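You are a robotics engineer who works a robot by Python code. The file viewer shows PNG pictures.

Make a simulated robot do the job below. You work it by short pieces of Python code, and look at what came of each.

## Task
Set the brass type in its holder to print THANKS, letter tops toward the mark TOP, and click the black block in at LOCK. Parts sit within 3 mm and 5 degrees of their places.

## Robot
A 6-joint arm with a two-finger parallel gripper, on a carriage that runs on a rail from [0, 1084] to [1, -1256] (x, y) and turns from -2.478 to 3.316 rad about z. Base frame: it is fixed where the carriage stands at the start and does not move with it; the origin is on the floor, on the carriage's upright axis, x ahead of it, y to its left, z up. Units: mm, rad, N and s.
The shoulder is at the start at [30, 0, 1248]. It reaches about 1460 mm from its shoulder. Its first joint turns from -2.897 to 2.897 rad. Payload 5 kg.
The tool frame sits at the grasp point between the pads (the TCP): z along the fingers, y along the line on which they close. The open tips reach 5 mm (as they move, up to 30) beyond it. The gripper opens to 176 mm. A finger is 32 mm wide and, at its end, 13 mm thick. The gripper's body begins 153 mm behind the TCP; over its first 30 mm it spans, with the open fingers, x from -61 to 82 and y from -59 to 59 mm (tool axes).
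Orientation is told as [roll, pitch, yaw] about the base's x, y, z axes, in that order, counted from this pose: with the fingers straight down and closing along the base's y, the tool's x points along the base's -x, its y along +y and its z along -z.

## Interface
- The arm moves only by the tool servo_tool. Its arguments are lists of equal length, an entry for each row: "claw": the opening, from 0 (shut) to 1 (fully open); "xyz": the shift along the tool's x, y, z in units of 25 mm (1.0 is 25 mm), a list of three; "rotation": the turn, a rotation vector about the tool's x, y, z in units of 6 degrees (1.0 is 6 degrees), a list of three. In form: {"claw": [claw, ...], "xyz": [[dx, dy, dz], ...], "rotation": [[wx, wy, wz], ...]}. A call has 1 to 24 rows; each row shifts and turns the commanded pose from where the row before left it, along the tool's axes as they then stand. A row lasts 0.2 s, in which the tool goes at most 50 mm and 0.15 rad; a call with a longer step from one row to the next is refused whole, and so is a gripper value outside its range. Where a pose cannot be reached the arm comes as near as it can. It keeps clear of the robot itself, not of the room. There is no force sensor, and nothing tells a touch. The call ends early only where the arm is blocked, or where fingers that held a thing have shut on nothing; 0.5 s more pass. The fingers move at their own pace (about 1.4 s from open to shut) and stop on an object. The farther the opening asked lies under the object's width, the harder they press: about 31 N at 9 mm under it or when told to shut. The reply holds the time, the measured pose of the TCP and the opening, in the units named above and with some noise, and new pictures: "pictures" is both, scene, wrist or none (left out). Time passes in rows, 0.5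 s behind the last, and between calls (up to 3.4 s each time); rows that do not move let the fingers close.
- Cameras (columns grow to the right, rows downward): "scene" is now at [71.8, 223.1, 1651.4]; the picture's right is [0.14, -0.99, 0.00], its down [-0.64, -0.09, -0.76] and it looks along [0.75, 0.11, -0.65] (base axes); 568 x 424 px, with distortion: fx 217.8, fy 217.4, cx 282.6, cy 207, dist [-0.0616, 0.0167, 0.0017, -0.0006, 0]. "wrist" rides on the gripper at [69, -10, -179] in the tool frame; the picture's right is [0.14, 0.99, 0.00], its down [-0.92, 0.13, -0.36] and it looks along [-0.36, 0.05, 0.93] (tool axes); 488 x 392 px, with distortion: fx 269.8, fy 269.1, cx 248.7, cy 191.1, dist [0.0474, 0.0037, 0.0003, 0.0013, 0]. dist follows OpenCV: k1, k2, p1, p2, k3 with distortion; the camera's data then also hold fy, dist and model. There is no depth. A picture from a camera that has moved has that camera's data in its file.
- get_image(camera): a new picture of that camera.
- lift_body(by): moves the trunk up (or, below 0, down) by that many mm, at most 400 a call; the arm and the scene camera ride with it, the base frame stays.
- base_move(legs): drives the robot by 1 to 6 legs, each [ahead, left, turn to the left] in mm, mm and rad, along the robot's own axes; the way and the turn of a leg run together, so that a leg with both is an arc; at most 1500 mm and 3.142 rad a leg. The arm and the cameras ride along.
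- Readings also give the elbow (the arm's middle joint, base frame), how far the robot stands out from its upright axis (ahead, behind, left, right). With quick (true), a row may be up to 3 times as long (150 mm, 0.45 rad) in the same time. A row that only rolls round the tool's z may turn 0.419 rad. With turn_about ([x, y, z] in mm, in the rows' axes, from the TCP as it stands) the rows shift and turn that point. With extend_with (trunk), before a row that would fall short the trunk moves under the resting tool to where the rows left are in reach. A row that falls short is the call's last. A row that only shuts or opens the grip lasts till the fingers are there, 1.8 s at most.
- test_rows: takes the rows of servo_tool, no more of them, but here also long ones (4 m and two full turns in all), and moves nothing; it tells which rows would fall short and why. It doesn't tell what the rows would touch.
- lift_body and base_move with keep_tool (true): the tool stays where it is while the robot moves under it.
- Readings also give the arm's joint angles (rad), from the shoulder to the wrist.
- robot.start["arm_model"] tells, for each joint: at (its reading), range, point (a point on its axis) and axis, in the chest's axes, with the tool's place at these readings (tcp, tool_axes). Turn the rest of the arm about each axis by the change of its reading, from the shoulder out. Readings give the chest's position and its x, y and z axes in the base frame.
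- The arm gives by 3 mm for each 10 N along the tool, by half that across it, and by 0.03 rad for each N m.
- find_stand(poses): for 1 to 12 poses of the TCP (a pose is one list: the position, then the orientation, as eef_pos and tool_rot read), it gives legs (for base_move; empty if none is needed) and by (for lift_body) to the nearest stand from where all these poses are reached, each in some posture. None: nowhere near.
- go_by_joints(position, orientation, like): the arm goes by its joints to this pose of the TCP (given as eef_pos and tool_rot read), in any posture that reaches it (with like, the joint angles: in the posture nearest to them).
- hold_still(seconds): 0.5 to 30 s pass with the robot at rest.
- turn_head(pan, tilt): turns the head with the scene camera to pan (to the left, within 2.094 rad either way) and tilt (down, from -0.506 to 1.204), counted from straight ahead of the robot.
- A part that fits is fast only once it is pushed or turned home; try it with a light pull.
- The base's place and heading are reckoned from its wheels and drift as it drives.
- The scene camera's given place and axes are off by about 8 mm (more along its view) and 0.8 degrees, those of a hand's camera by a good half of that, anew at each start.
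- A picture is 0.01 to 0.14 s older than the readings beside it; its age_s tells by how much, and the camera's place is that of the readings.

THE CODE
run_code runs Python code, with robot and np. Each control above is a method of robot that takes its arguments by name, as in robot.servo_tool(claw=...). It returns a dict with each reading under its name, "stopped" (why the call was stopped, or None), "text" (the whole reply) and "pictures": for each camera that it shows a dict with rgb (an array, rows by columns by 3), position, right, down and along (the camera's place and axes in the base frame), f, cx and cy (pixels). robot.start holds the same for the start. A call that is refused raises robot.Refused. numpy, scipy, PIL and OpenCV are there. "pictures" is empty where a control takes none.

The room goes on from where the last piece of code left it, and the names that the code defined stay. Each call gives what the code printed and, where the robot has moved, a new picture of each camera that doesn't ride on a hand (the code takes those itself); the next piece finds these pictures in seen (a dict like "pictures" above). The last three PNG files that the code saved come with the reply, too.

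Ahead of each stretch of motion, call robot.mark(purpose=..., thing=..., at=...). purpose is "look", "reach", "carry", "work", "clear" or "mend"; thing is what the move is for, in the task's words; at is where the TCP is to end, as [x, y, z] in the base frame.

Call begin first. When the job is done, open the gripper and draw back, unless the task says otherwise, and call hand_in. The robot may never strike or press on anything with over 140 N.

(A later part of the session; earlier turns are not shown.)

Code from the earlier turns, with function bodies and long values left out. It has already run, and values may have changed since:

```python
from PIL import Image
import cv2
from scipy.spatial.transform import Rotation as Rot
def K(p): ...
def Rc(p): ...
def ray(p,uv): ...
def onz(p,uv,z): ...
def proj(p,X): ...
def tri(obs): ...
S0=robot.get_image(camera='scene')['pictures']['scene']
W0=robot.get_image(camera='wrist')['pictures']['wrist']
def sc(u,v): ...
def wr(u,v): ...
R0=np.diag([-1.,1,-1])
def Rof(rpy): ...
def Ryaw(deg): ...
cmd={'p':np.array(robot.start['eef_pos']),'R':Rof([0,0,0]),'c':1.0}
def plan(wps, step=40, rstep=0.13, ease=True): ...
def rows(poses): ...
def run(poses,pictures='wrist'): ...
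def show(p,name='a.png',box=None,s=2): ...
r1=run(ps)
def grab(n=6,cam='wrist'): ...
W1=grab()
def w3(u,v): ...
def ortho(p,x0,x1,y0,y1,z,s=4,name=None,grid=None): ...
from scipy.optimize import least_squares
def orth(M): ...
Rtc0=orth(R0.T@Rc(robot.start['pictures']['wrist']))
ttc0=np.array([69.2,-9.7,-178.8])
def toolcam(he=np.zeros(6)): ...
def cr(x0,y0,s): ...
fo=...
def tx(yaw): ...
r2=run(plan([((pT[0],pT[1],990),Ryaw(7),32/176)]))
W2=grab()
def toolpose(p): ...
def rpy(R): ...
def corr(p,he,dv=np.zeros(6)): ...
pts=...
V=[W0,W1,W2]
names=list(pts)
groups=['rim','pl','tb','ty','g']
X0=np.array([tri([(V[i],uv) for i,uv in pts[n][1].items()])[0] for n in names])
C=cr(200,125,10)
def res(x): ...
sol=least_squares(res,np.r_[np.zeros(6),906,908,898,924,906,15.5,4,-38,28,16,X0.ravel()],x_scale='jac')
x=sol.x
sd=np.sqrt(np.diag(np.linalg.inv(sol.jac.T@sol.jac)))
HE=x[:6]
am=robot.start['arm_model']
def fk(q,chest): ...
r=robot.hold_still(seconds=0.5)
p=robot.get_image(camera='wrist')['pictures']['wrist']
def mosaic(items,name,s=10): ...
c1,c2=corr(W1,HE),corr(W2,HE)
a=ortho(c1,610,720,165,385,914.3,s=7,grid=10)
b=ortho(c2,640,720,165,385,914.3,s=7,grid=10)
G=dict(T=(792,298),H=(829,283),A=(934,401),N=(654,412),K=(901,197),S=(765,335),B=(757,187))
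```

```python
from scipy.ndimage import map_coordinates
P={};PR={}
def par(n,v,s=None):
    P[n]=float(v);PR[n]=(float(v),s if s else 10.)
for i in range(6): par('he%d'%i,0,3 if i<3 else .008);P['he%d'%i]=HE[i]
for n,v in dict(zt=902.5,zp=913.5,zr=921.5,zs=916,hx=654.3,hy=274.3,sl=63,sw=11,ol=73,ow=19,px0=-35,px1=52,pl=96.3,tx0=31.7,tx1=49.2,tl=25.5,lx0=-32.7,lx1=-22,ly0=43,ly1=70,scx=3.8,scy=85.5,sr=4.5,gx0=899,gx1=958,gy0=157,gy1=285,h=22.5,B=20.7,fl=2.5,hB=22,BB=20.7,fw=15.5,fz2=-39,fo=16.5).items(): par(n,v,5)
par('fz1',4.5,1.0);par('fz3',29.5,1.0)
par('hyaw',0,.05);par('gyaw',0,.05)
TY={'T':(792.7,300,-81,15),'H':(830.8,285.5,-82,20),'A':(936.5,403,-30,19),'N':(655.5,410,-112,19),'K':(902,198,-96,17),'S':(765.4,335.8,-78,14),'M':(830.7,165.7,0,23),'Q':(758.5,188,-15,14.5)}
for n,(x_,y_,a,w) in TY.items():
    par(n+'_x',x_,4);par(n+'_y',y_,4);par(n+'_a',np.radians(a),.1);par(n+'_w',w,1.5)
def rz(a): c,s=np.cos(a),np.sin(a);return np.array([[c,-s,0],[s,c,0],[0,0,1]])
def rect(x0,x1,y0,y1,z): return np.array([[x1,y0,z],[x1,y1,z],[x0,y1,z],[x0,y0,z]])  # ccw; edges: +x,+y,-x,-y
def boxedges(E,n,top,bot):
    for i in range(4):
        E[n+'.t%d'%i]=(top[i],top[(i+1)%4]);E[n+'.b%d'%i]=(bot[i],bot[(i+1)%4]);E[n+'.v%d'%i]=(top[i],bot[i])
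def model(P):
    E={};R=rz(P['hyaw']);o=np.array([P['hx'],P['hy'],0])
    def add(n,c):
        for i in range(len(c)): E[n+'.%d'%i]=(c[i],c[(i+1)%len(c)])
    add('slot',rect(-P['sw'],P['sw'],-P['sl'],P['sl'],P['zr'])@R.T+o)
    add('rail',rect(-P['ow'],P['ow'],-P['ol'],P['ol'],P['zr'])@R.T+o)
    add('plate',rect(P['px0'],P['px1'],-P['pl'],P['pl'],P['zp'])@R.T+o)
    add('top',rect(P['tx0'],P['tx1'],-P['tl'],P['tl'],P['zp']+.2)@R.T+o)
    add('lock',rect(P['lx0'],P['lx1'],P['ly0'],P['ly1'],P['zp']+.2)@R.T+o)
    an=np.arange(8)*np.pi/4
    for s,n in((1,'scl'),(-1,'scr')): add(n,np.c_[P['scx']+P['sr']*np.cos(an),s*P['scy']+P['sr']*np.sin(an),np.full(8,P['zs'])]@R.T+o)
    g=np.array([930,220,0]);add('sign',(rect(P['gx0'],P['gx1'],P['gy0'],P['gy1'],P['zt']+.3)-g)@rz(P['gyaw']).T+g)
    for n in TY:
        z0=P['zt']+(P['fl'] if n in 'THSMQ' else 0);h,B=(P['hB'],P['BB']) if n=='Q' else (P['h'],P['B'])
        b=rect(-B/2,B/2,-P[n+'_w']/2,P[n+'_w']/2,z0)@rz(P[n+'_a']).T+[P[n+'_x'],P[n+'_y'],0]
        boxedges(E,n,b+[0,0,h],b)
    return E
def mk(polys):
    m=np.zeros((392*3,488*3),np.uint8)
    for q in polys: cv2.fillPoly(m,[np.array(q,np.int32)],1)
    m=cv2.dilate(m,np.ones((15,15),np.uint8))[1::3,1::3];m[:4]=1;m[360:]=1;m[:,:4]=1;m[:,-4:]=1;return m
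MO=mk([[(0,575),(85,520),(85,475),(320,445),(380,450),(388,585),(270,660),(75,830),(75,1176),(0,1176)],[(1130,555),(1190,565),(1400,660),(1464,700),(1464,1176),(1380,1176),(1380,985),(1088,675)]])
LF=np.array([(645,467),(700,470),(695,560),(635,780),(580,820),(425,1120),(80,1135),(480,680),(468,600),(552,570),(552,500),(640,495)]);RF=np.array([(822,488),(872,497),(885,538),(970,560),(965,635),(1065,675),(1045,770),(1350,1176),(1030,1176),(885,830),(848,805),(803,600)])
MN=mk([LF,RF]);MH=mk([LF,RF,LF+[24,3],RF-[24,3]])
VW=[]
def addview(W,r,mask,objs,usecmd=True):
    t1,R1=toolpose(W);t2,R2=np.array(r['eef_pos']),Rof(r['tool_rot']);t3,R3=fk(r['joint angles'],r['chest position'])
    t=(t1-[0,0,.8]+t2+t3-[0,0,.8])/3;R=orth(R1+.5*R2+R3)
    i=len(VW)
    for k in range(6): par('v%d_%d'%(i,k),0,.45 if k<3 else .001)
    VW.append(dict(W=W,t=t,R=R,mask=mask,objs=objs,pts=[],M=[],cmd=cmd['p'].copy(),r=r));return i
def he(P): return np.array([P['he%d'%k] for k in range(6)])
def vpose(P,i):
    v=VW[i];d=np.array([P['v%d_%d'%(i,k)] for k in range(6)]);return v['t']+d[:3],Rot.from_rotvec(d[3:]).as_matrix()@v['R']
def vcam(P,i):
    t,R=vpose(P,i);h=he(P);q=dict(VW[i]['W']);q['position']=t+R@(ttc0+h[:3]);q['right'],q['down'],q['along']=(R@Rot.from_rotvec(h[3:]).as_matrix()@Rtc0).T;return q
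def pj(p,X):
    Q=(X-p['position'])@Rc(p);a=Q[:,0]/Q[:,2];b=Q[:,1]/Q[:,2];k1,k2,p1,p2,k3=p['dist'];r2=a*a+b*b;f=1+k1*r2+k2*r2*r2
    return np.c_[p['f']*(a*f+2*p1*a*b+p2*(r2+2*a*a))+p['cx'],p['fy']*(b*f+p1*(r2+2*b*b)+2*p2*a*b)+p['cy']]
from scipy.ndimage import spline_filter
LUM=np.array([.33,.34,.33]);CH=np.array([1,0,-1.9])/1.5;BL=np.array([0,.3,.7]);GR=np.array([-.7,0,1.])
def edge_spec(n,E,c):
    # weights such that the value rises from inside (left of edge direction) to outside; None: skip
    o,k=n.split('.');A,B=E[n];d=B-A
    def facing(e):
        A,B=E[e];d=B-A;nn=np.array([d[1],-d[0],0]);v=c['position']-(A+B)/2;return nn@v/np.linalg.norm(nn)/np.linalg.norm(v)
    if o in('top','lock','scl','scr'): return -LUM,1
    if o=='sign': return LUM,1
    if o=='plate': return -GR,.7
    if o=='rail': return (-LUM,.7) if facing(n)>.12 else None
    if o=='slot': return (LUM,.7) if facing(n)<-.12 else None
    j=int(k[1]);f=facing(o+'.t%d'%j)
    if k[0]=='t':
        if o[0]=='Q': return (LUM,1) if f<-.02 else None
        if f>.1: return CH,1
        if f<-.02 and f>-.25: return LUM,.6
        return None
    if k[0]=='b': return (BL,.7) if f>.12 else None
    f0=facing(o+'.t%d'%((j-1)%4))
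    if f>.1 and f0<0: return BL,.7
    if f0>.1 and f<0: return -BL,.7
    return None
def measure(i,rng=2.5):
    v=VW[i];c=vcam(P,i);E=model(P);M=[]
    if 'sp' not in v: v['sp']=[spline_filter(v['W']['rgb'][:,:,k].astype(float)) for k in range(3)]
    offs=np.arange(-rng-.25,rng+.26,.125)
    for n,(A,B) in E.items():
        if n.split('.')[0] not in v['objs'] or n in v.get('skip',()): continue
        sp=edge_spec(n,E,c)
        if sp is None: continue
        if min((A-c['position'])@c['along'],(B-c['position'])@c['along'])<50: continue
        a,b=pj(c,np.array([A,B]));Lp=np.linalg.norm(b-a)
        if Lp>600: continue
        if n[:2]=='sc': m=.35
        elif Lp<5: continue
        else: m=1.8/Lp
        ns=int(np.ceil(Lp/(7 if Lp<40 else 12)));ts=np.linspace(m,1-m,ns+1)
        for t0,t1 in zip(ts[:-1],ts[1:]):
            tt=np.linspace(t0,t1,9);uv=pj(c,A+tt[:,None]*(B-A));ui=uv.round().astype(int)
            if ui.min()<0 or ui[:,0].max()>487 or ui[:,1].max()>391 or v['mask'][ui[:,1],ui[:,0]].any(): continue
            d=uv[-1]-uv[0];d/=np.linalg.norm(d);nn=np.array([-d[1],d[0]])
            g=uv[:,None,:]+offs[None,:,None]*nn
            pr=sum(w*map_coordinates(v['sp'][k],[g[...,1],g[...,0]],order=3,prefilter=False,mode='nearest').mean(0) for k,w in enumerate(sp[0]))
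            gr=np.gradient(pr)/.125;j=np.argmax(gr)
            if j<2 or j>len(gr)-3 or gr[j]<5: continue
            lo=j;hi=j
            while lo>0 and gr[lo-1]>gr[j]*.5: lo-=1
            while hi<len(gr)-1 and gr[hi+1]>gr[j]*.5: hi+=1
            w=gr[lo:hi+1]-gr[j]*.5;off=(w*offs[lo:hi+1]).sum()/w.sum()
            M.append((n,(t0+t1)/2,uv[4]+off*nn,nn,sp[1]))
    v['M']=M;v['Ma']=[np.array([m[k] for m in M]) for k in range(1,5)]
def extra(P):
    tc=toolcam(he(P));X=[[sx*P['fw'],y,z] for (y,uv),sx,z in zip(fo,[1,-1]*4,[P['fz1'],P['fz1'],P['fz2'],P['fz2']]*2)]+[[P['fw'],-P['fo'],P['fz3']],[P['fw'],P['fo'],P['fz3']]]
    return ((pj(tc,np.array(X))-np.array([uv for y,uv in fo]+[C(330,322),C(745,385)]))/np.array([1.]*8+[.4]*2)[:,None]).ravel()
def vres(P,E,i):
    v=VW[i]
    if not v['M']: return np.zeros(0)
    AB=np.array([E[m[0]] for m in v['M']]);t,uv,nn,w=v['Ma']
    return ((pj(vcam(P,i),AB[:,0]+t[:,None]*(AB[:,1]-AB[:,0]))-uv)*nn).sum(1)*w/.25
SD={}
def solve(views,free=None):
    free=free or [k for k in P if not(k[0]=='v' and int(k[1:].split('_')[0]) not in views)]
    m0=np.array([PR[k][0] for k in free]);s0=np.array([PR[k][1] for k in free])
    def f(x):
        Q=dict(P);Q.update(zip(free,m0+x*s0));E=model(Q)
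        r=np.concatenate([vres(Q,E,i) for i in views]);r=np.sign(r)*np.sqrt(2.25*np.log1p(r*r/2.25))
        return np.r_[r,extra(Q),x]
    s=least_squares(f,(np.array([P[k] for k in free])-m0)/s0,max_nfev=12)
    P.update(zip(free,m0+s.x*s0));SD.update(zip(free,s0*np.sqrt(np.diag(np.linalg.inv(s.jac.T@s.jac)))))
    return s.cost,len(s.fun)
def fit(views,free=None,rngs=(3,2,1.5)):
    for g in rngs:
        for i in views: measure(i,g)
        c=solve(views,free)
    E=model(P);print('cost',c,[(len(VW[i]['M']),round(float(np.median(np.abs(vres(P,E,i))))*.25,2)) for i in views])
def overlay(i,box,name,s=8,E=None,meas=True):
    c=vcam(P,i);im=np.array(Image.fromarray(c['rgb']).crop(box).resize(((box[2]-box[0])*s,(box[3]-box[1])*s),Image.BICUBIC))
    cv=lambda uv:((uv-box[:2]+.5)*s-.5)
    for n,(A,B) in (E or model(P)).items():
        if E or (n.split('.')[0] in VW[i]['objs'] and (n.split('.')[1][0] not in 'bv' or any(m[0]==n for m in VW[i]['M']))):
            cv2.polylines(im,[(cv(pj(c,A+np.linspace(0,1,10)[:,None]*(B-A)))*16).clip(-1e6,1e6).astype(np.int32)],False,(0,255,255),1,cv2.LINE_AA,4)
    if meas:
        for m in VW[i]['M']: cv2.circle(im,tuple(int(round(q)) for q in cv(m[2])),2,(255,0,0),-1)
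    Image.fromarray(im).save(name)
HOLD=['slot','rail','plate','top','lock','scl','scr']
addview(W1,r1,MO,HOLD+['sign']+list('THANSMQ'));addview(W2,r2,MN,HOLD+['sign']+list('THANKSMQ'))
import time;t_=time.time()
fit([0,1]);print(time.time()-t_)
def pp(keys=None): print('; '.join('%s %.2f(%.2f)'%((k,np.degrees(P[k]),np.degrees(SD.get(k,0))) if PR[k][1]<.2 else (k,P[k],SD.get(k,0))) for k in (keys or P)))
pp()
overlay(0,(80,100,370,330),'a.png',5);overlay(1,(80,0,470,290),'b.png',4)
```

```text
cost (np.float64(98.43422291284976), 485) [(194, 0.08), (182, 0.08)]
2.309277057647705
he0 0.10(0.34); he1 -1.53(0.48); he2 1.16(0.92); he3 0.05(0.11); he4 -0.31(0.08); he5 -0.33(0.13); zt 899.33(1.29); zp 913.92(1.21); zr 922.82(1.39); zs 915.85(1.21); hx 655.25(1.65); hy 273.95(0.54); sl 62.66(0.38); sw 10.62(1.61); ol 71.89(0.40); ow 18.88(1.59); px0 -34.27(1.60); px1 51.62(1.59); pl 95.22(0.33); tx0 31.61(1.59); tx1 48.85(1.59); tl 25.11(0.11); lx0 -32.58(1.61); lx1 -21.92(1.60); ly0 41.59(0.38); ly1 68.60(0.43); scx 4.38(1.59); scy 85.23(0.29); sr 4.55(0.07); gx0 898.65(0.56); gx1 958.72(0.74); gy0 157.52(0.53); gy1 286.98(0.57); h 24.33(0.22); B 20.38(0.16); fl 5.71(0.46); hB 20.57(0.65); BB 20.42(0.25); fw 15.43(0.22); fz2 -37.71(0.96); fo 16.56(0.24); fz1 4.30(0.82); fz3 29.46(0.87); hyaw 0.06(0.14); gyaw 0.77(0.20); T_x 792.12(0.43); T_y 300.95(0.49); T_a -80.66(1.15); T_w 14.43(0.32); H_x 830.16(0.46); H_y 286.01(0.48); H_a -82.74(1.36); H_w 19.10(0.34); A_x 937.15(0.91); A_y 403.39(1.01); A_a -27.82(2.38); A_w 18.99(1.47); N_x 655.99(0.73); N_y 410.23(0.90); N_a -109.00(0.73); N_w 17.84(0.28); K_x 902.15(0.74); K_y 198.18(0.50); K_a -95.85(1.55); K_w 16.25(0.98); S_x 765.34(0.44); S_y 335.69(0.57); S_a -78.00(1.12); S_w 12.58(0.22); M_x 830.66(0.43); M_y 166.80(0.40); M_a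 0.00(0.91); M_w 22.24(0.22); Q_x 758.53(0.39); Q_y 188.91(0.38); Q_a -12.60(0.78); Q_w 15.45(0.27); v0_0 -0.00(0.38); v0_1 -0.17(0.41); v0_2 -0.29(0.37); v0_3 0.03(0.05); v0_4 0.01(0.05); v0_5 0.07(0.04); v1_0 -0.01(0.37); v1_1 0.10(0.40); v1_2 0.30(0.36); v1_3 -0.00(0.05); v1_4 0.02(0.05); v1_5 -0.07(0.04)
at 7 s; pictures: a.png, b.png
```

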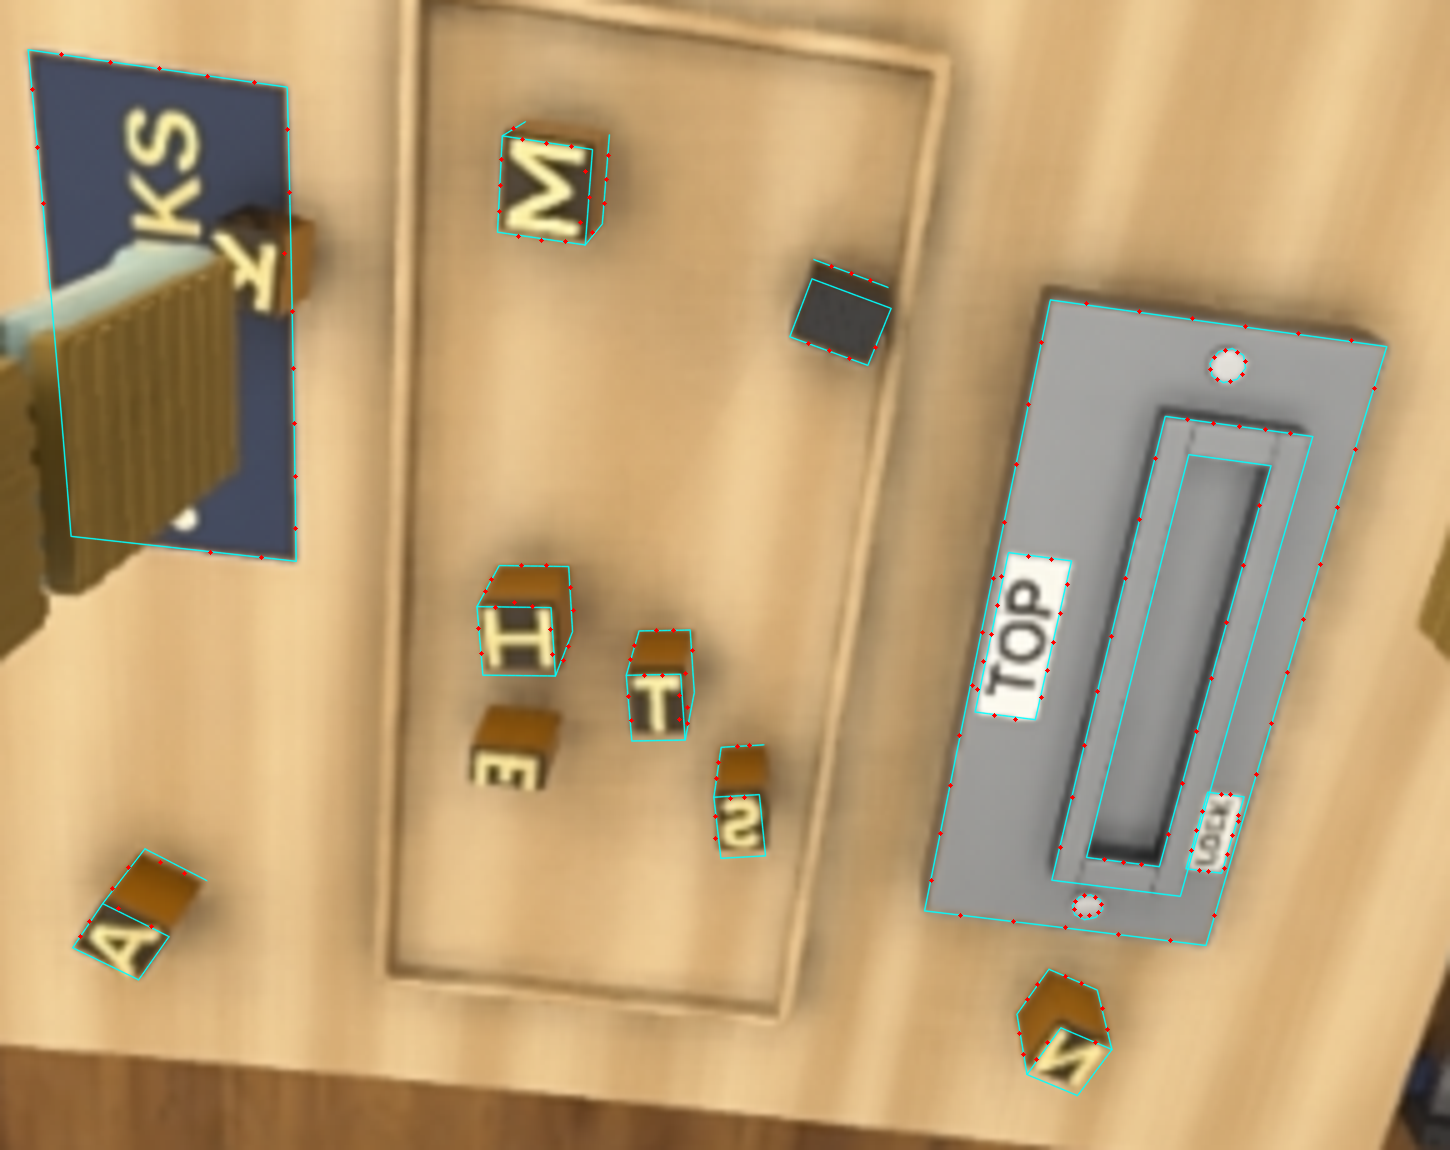

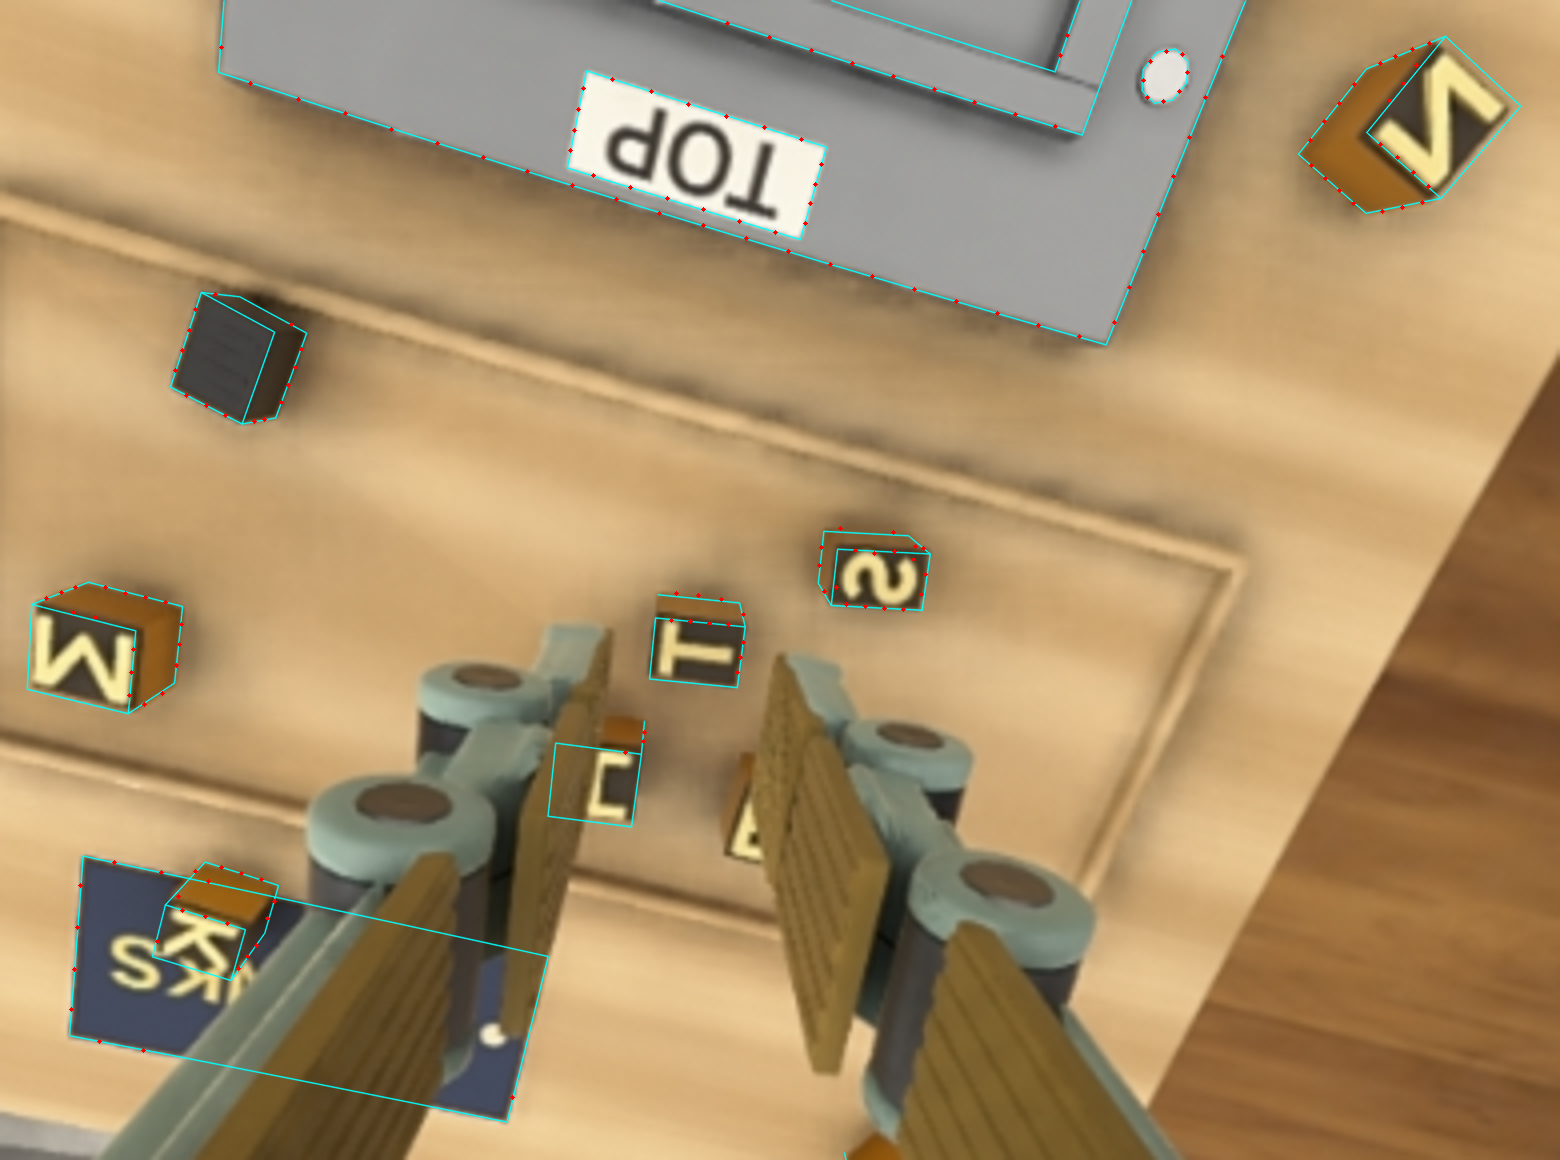

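```python
yT=8.3
pT=np.array([P['T_x'],P['T_y'],947.5])-5*tx(yT)
robot.mark(purpose='reach',thing='brass type T',at=pT.tolist())
GC=14.5/176;GO=31/176
ps=plan([(pT+[0,0,18],Ryaw(yT),None,14),(pT,None,None,9),(pT,None,None),(pT,None,GC)])
r3=run(ps);W3=grab();show(W3,'a.png',(180,115,340,245),8)
```

```text
t 8.4 pos [796.8, 301.4, 947.7] cmd [797.1 301.7 947.5] rot [0.17 0.11 8.02] w 13.9 chest [0.4, 0.2, 1248.4]
at 8 s; pictures: scene, a.png
```

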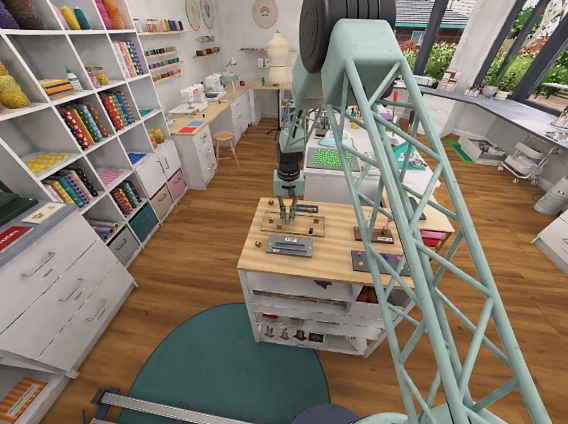

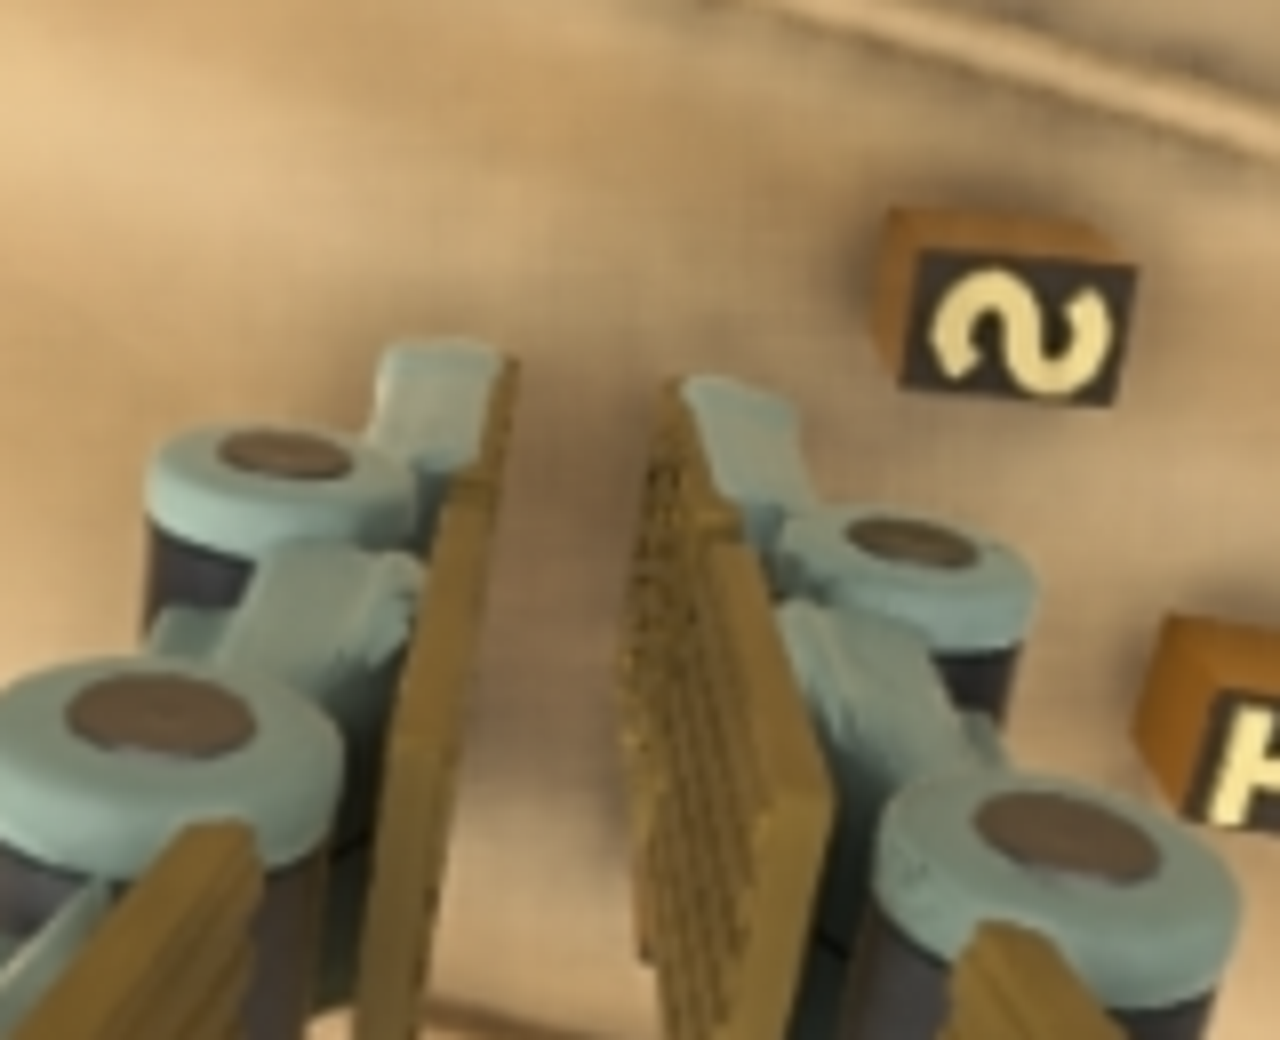

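```python
print(r3['text'])
show(W3,'a.png',s=3)
S3=grab(8,'scene')
mosaic([(S0,(225,185,345,280)),(S3,(225,185,345,280))],'b.png',6)
show(r3['pictures']['wrist'],'c.png',s=2)
```

```text
time_s: 8.4
eef_pos: [796.8, 301.4, 947.7]
tool_rot: [0.003, 0.002, 0.14]
width: 13.9
joint angles: [-0.374, 0.852, 0.0, 1.681, 0.002, 0.609, 0.232]
elbow: [514.0, 190.7, 1643.3]
joints allow a turn about the tool's z of: [2.793, -3.142]
trunk travel left (down, up): [-215.0, 135.0]
robot x, y, heading: [-2.3, -0.4, 0.001]
stands out: [867.0, 247.0, 1314.0, 1486.0]
chest position: [0.4, 0.2, 1248.4]
chest axes: [[1.0, 0.0, 0.0], [0.0, 1.0, 0.0], [0.0, 0.0, 1.0]]
head pan, tilt: [0.143, 0.705]
at 8 s; pictures: a.png, b.png, c.png
```

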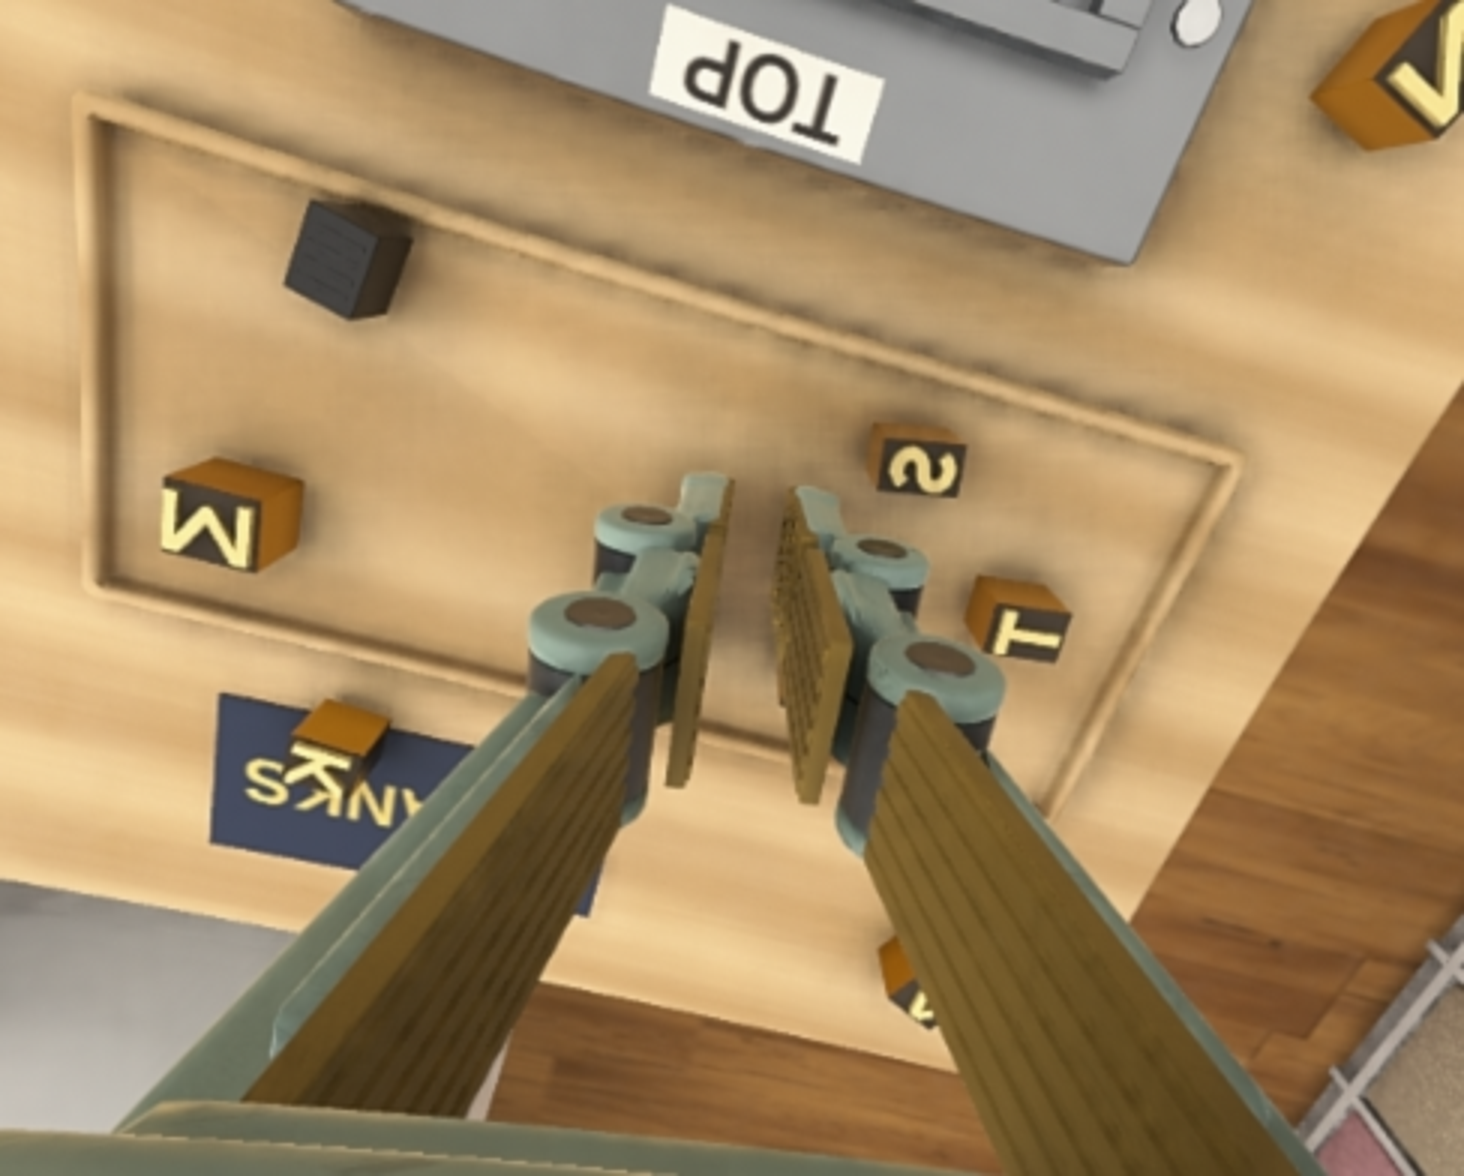

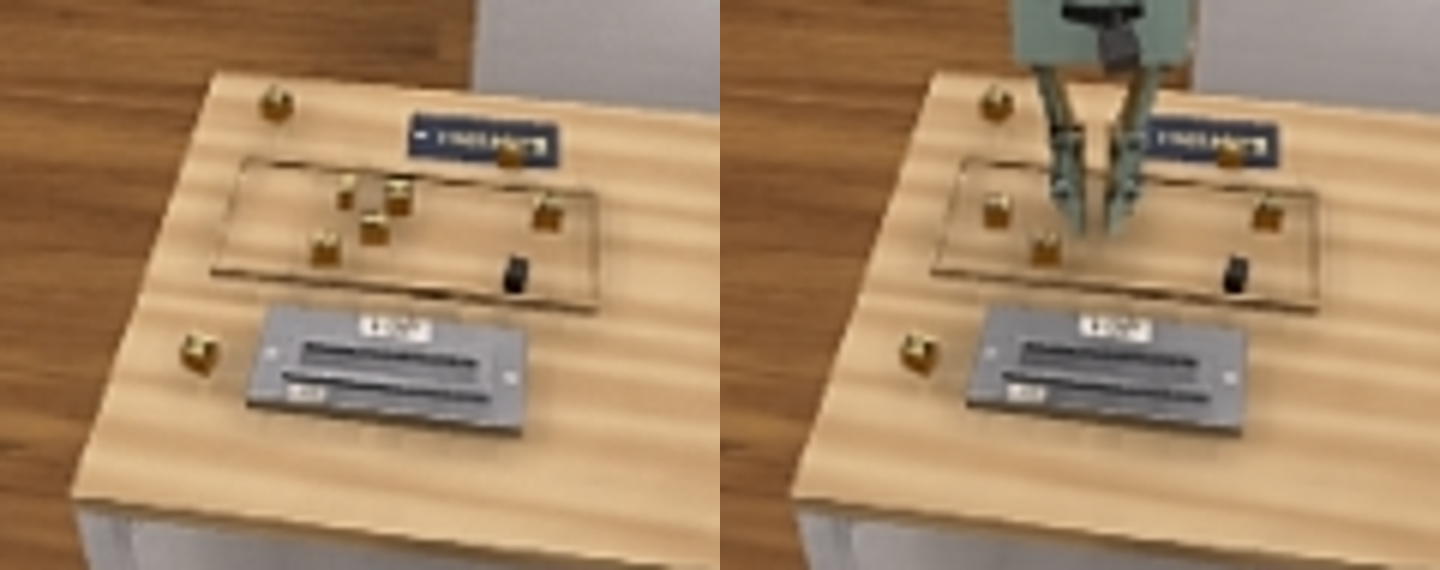

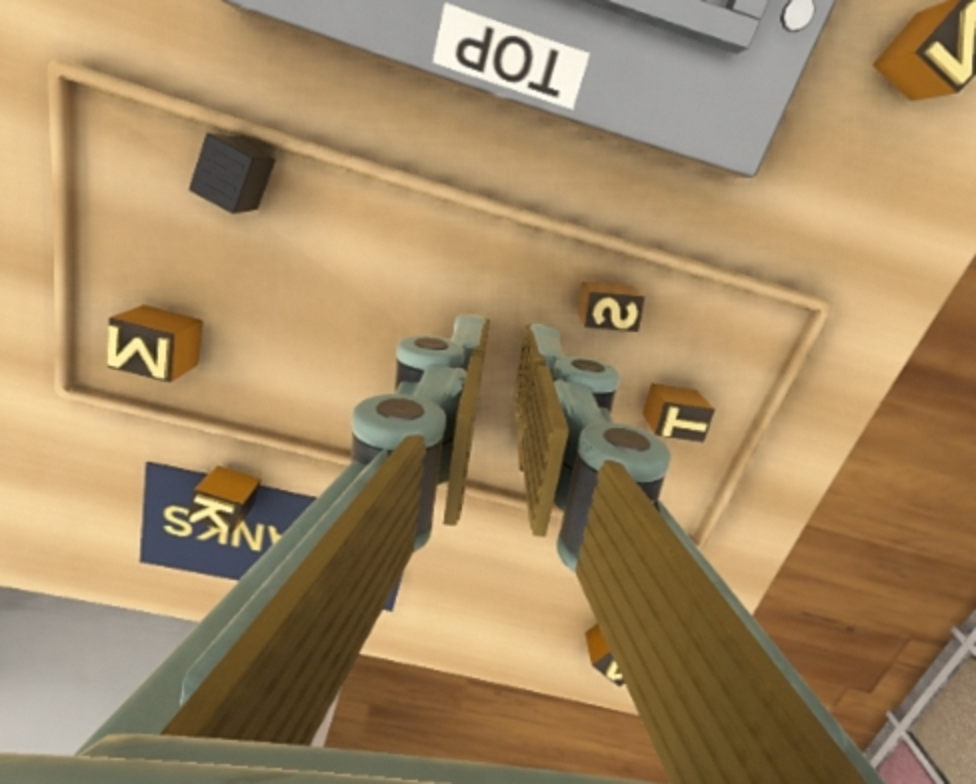

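```python
FLOOR={n:('tray' if n in 'THSMQ' else 'table') for n in TY}
def newobj(n,x,y,a,floor):
    TY[n]=None;FLOOR[n]=floor;par(n+'_x',x,4);par(n+'_y',y,4);par(n+'_a',np.radians(a),.1)
def model(P):
    E={};R=rz(P['hyaw']);o=np.array([P['hx'],P['hy'],0])
    def add(n,c):
        for i in range(len(c)): E[n+'.%d'%i]=(c[i],c[(i+1)%len(c)])
    add('slot',rect(-P['sw'],P['sw'],-P['sl'],P['sl'],P['zr'])@R.T+o)
    add('rail',rect(-P['ow'],P['ow'],-P['ol'],P['ol'],P['zr'])@R.T+o)
    add('plate',rect(P['px0'],P['px1'],-P['pl'],P['pl'],P['zp'])@R.T+o)
    add('top',rect(P['tx0'],P['tx1'],-P['tl'],P['tl'],P['zp']+.2)@R.T+o)
    add('lock',rect(P['lx0'],P['lx1'],P['ly0'],P['ly1'],P['zp']+.2)@R.T+o)
    an=np.arange(8)*np.pi/4
    for s,n in((1,'scl'),(-1,'scr')): add(n,np.c_[P['scx']+P['sr']*np.cos(an),s*P['scy']+P['sr']*np.sin(an),np.full(8,P['zs'])]@R.T+o)
    g=np.array([930,220,0]);add('sign',(rect(P['gx0'],P['gx1'],P['gy0'],P['gy1'],P['zt']+.3)-g)@rz(P['gyaw']).T+g)
    for n in TY:
        z0={'table':P['zt'],'tray':P['zt']+P['fl'],'slot':P['zp']}[FLOOR[n]]+P.get(n+'_z',0);h,B=(P['hB'],P['BB']) if n[0]=='Q' else (P['h'],P['B']);w=P[n[0]+'_w']
        b=rect(-B/2,B/2,-w/2,w/2,z0)@rz(P[n+'_a']).T+[P[n+'_x'],P[n+'_y'],0]
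        boxedges(E,n,b+[0,0,h],b)
    return E
MC=mk([LF+[38,5],LF+[58,10],RF-[30,3],RF-[55,3]])
i=addview(W3,r3,MC,HOLD+['sign']+list('NKSMQ')+['T2'])
c=vcam(P,i);q=onz(c,w3(1027,632),929.4);print(q)
newobj('T2',q[0],q[1],-81.7,'tray')
fit([0,1,2]);pp()
Image.fromarray(ortho(vcam(P,2),745,835,310,410,930.5,s=10,grid=10)).save('a.png')
overlay(2,(280,130,380,240),'b.png',9)
```

```text
[798.97427044 378.41756332 929.4       ]
cost (np.float64(171.99767251622464), 691) [(198, 0.08), (183, 0.07), (192, 0.08)]
he0 0.09(0.32); he1 -1.75(0.45); he2 0.97(0.91); he3 -0.00(0.10); he4 -0.29(0.07); he5 -0.32(0.12); zt 898.68(1.14); zp 913.37(1.10); zr 922.27(1.30); zs 915.49(1.11); hx 655.05(1.63); hy 274.29(0.46); sl 62.82(0.37); sw 10.69(1.61); ol 71.99(0.38); ow 18.87(1.59); px0 -34.42(1.60); px1 51.71(1.59); pl 95.42(0.29); tx0 31.67(1.58); tx1 48.88(1.59); tl 25.16(0.09); lx0 -32.69(1.60); lx1 -22.00(1.60); ly0 41.75(0.37); ly1 68.82(0.42); scx 4.42(1.59); scy 85.44(0.26); sr 4.64(0.06); gx0 898.76(0.48); gx1 959.07(0.63); gy0 157.57(0.49); gy1 287.26(0.48); h 25.05(0.16); B 20.50(0.12); fl 5.61(0.36); hB 20.65(0.45); BB 20.51(0.15); fw 15.44(0.22); fz2 -37.85(0.95); fo 16.58(0.24); fz1 4.21(0.81); fz3 29.49(0.86); hyaw 0.07(0.13); gyaw 0.74(0.18); T_x 792.18(0.37); T_y 301.20(0.39); T_a -80.93(1.16); T_w 14.67(0.30); H_x 830.19(0.41); H_y 286.20(0.40); H_a -82.87(1.44); H_w 19.16(0.36); A_x 938.10(0.83); A_y 404.74(0.91); A_a -26.10(2.29); A_w 18.84(1.48); N_x 655.71(0.63); N_y 411.06(0.75); N_a -109.20(0.57); N_w 17.99(0.26); K_x 902.22(0.62); K_y 198.66(0.42); K_a -98.03(0.97); K_w 16.36(0.77); S_x 765.12(0.37); S_y 335.79(0.44); S_a -76.42(0.78); S_w 12.93(0.19); M_x 830.88(0.39); M_y 166.89(0.36); M_a 0.11(0.68); M_w 22.45(0.17); Q_x 758.53(0.35); Q_y 189.08(0.34); Q_a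 -12.74(0.49); Q_w 15.52(0.19); v0_0 0.14(0.36); v0_1 -0.09(0.40); v0_2 -0.34(0.34); v0_3 0.03(0.05); v0_4 0.03(0.05); v0_5 0.07(0.04); v1_0 -0.02(0.29); v1_1 0.40(0.30); v1_2 0.23(0.28); v1_3 0.02(0.05); v1_4 0.00(0.05); v1_5 -0.07(0.04); v2_0 -0.16(0.29); v2_1 -0.44(0.30); v2_2 0.14(0.30); v2_3 -0.04(0.05); v2_4 0.01(0.05); v2_5 -0.01(0.04); T2_x 800.33(0.48); T2_y 379.98(0.55); T2_a -82.36(1.14)
at 8 s; pictures: a.png, b.png
```

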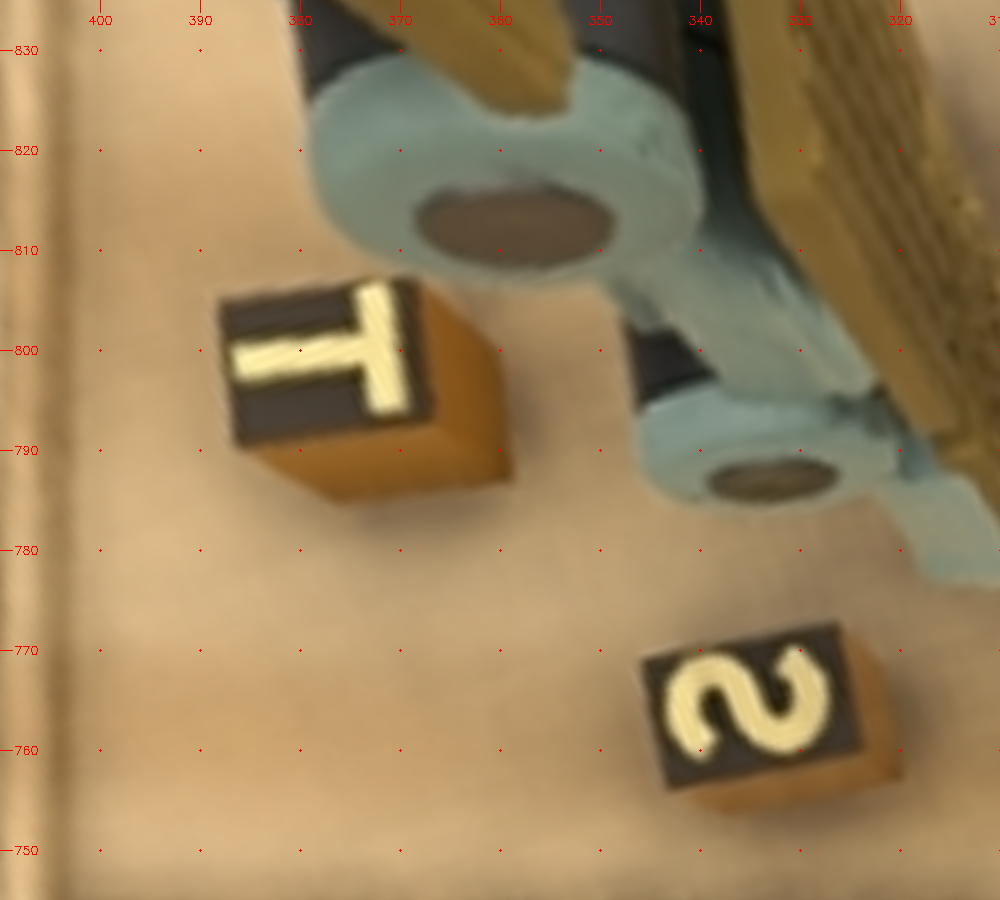

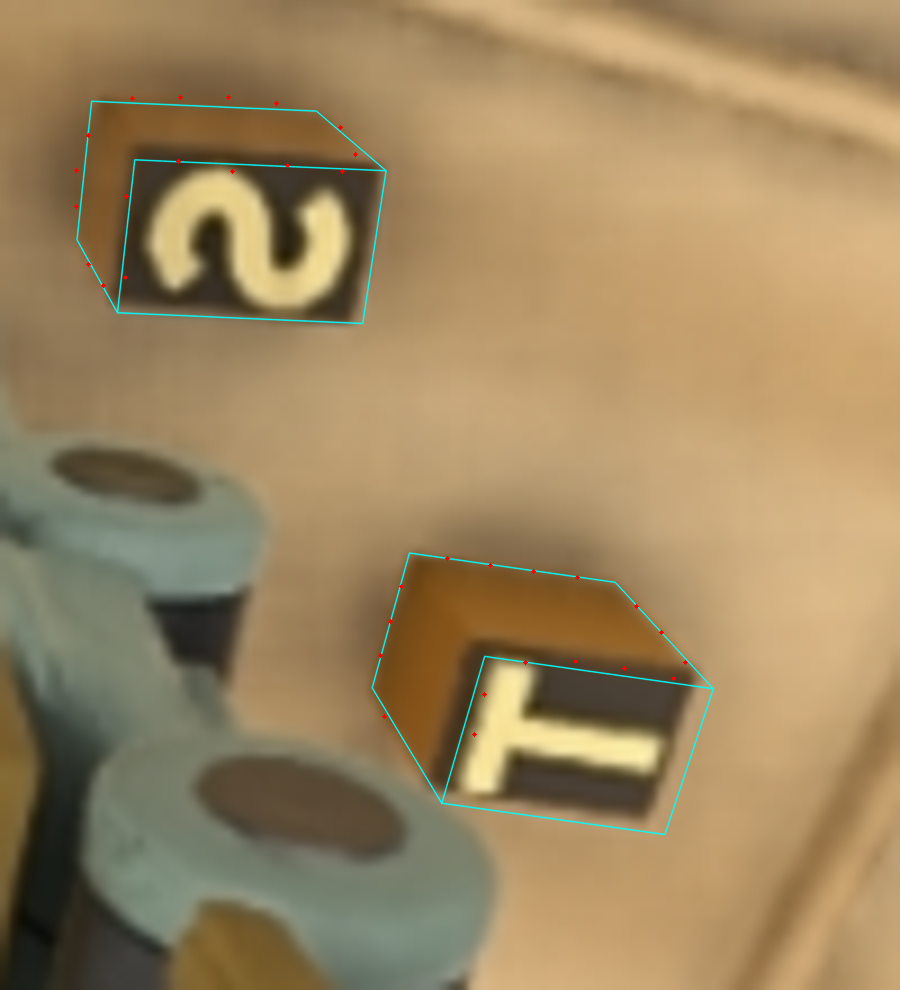

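```python
CH=np.array([.8,.2,0])
P['h']=22.5;P['T2_x']=798.8;P['T2_y']=378.3
def edge_spec(n,E,c):
    o,k=n.split('.');A,B=E[n];d=B-A
    def facing(e):
        A,B=E[e];d=B-A;nn=np.array([d[1],-d[0],0]);v=c['position']-(A+B)/2;return nn@v/np.linalg.norm(nn)/np.linalg.norm(v)
    if o in('top','lock','scl','scr'): return -LUM,1
    if o=='sign': return LUM,1
    if o=='plate': return -GR,.5
    if o=='rail': return (-LUM,.7) if facing(n)>.12 else None
    if o=='slot': return (LUM,.7) if facing(n)<-.12 else None
    j=int(k[1]);f=facing(o+'.t%d'%j)
    if k[0]=='t':
        if o[0]=='Q': return (LUM,1) if f<-.02 else None
        if f>.1: return CH,1
        if f<-.02 and f>(-.25 if j%2 else -.45): return LUM,.6
        return None
    if k[0]=='b': return (BL,.5) if f>.12 else None
    f0=facing(o+'.t%d'%((j-1)%4))
    if f>.1 and f0<0: return BL,.7
    if f0>.1 and f<0: return -BL,.7
    return None
fit([0,1,2],rngs=(2,1.5,1.5));pp()
overlay(2,(280,130,380,240),'b.png',9)
```

```text
cost (np.float64(83.78367692803047), 728) [(199, 0.07), (201, 0.04), (210, 0.05)]
he0 0.26(0.32); he1 -1.83(0.37); he2 1.11(0.91); he3 -0.03(0.07); he4 -0.35(0.07); he5 -0.32(0.12); zt 898.78(1.13); zp 913.84(1.11); zr 922.89(1.30); zs 915.73(1.11); hx 655.22(1.63); hy 274.28(0.46); sl 62.60(0.37); sw 10.56(1.61); ol 72.03(0.38); ow 18.90(1.59); px0 -34.29(1.60); px1 51.61(1.59); pl 95.20(0.30); tx0 31.62(1.58); tx1 48.79(1.59); tl 25.09(0.09); lx0 -32.61(1.60); lx1 -21.93(1.60); ly0 41.66(0.39); ly1 68.71(0.43); scx 4.40(1.59); scy 85.30(0.26); sr 4.61(0.05); gx0 898.75(0.48); gx1 959.09(0.63); gy0 157.63(0.49); gy1 287.29(0.48); h 20.83(0.14); B 20.77(0.09); fl 5.48(0.35); hB 20.90(0.47); BB 20.45(0.15); fw 15.44(0.22); fz2 -37.77(0.95); fo 16.57(0.24); fz1 4.25(0.81); fz3 29.48(0.86);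 hyaw 0.07(0.13); gyaw 0.67(0.18); T_x 792.36(0.37); T_y 301.24(0.39); T_a -83.20(1.02); T_w 15.37(0.31); H_x 830.13(0.42); H_y 286.32(0.36); H_a -83.27(1.19); H_w 20.50(0.43); A_x 938.41(0.80); A_y 404.84(0.90); A_a -27.19(1.73); A_w 18.82(1.48); N_x 655.87(0.60); N_y 411.03(0.72); N_a -108.58(0.40); N_w 18.03(0.25); K_x 902.17(0.60); K_y 198.40(0.42); K_a -95.92(0.98); K_w 16.21(0.71); S_x 765.32(0.37); S_y 336.28(0.43); S_a -79.22(0.61); S_w 13.90(0.14); M_x 831.23(0.39); M_y 166.57(0.37); M_a 0.06(0.47); M_w 23.42(0.19); Q_x 758.49(0.34); Q_y 189.17(0.34); Q_a -12.79(0.51); Q_w 15.42(0.21); v0_0 0.21(0.35); v0_1 -0.06(0.40); v0_2 -0.29(0.34); v0_3 0.02(0.05); v0_4 0.01(0.05); v0_5 0.06(0.04); v1_0 -0.08(0.28); v1_1 0.41(0.30); v1_2 0.05(0.27); v1_3 -0.01(0.05); v1_4 -0.00(0.05); v1_5 -0.07(0.04); v2_0 -0.19(0.29); v2_1 -0.50(0.30); v2_2 0.26(0.30); v2_3 0.01(0.05); v2_4 -0.00(0.05); v2_5 -0.00(0.04); T2_x 800.83(0.48); T2_y 380.21(0.53); T2_a -82.45(0.98)
at 8 s; pictures: b.png
```

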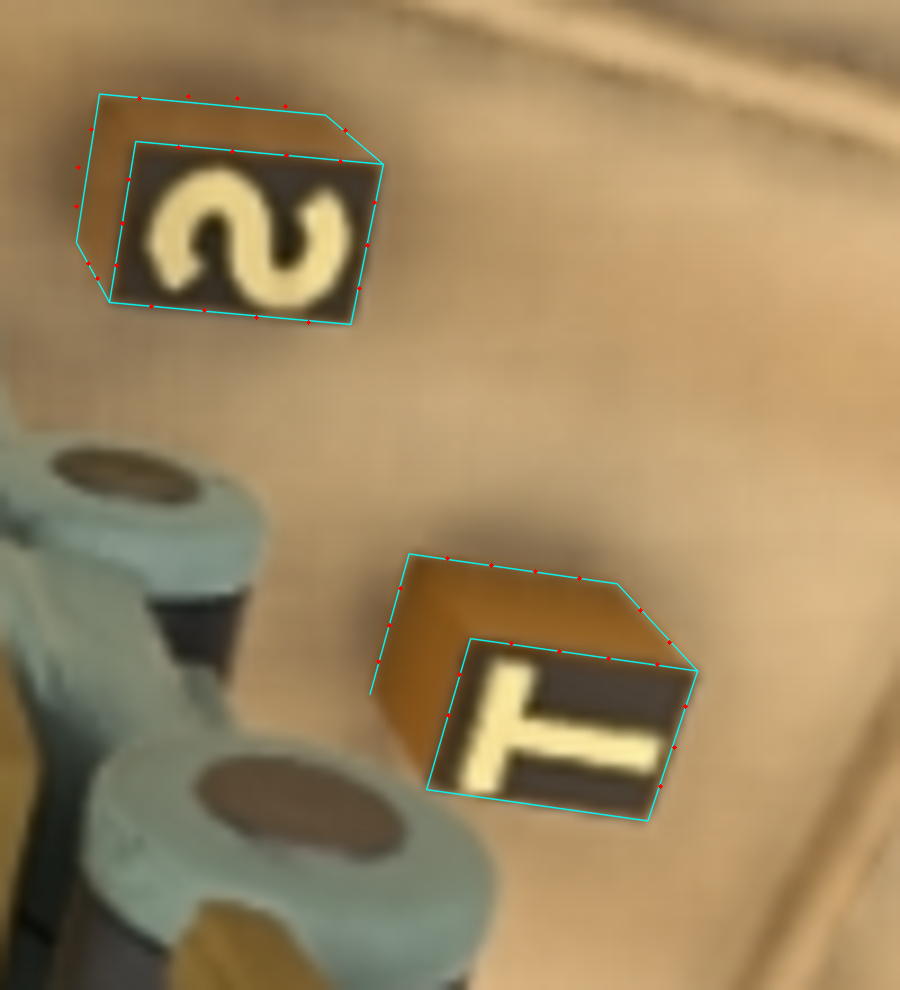

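```python
tc=toolcam(he(P));C8=cr(180,115,8)
for uv in (C8(520,360),C8(668,380)):
    d=ray(tc,uv);print((tc['position']+d*(P['fw']-tc['position'][0])/d[0]).round(1))
yT=7.4
pT=np.array([P['T2_x'],P['T2_y'],945.5])-8.5*tx(yT)
robot.mark(purpose='mend',thing='brass type T',at=pT.tolist())
p0=cmd['p'].copy();d=pT-p0;d[2]=0
ps=plan([(p0+[0,0,20],None,GO,12),(p0+.15*d+[0,0,29],None,None),(pT-.15*d+[0,0,31],Ryaw(yT),None,28),(pT+[0,0,24],None,None),(pT,None,None,8),(pT,None,None),(pT,None,GC)])
r4=run(ps);W4=grab();show(W4,'a.png',(150,95,370,275),6)
```

```text
[15.4 -7.1 26.6]
[15.4  7.5 27. ]
t 11.5 pos [809.0, 380.5, 946.3] cmd [809.3 381.3 945.5] rot [-0.11  0.17  7.39] w 21.1 chest [0.4, 0.2, 1248.4]
at 12 s; pictures: scene, a.png
```

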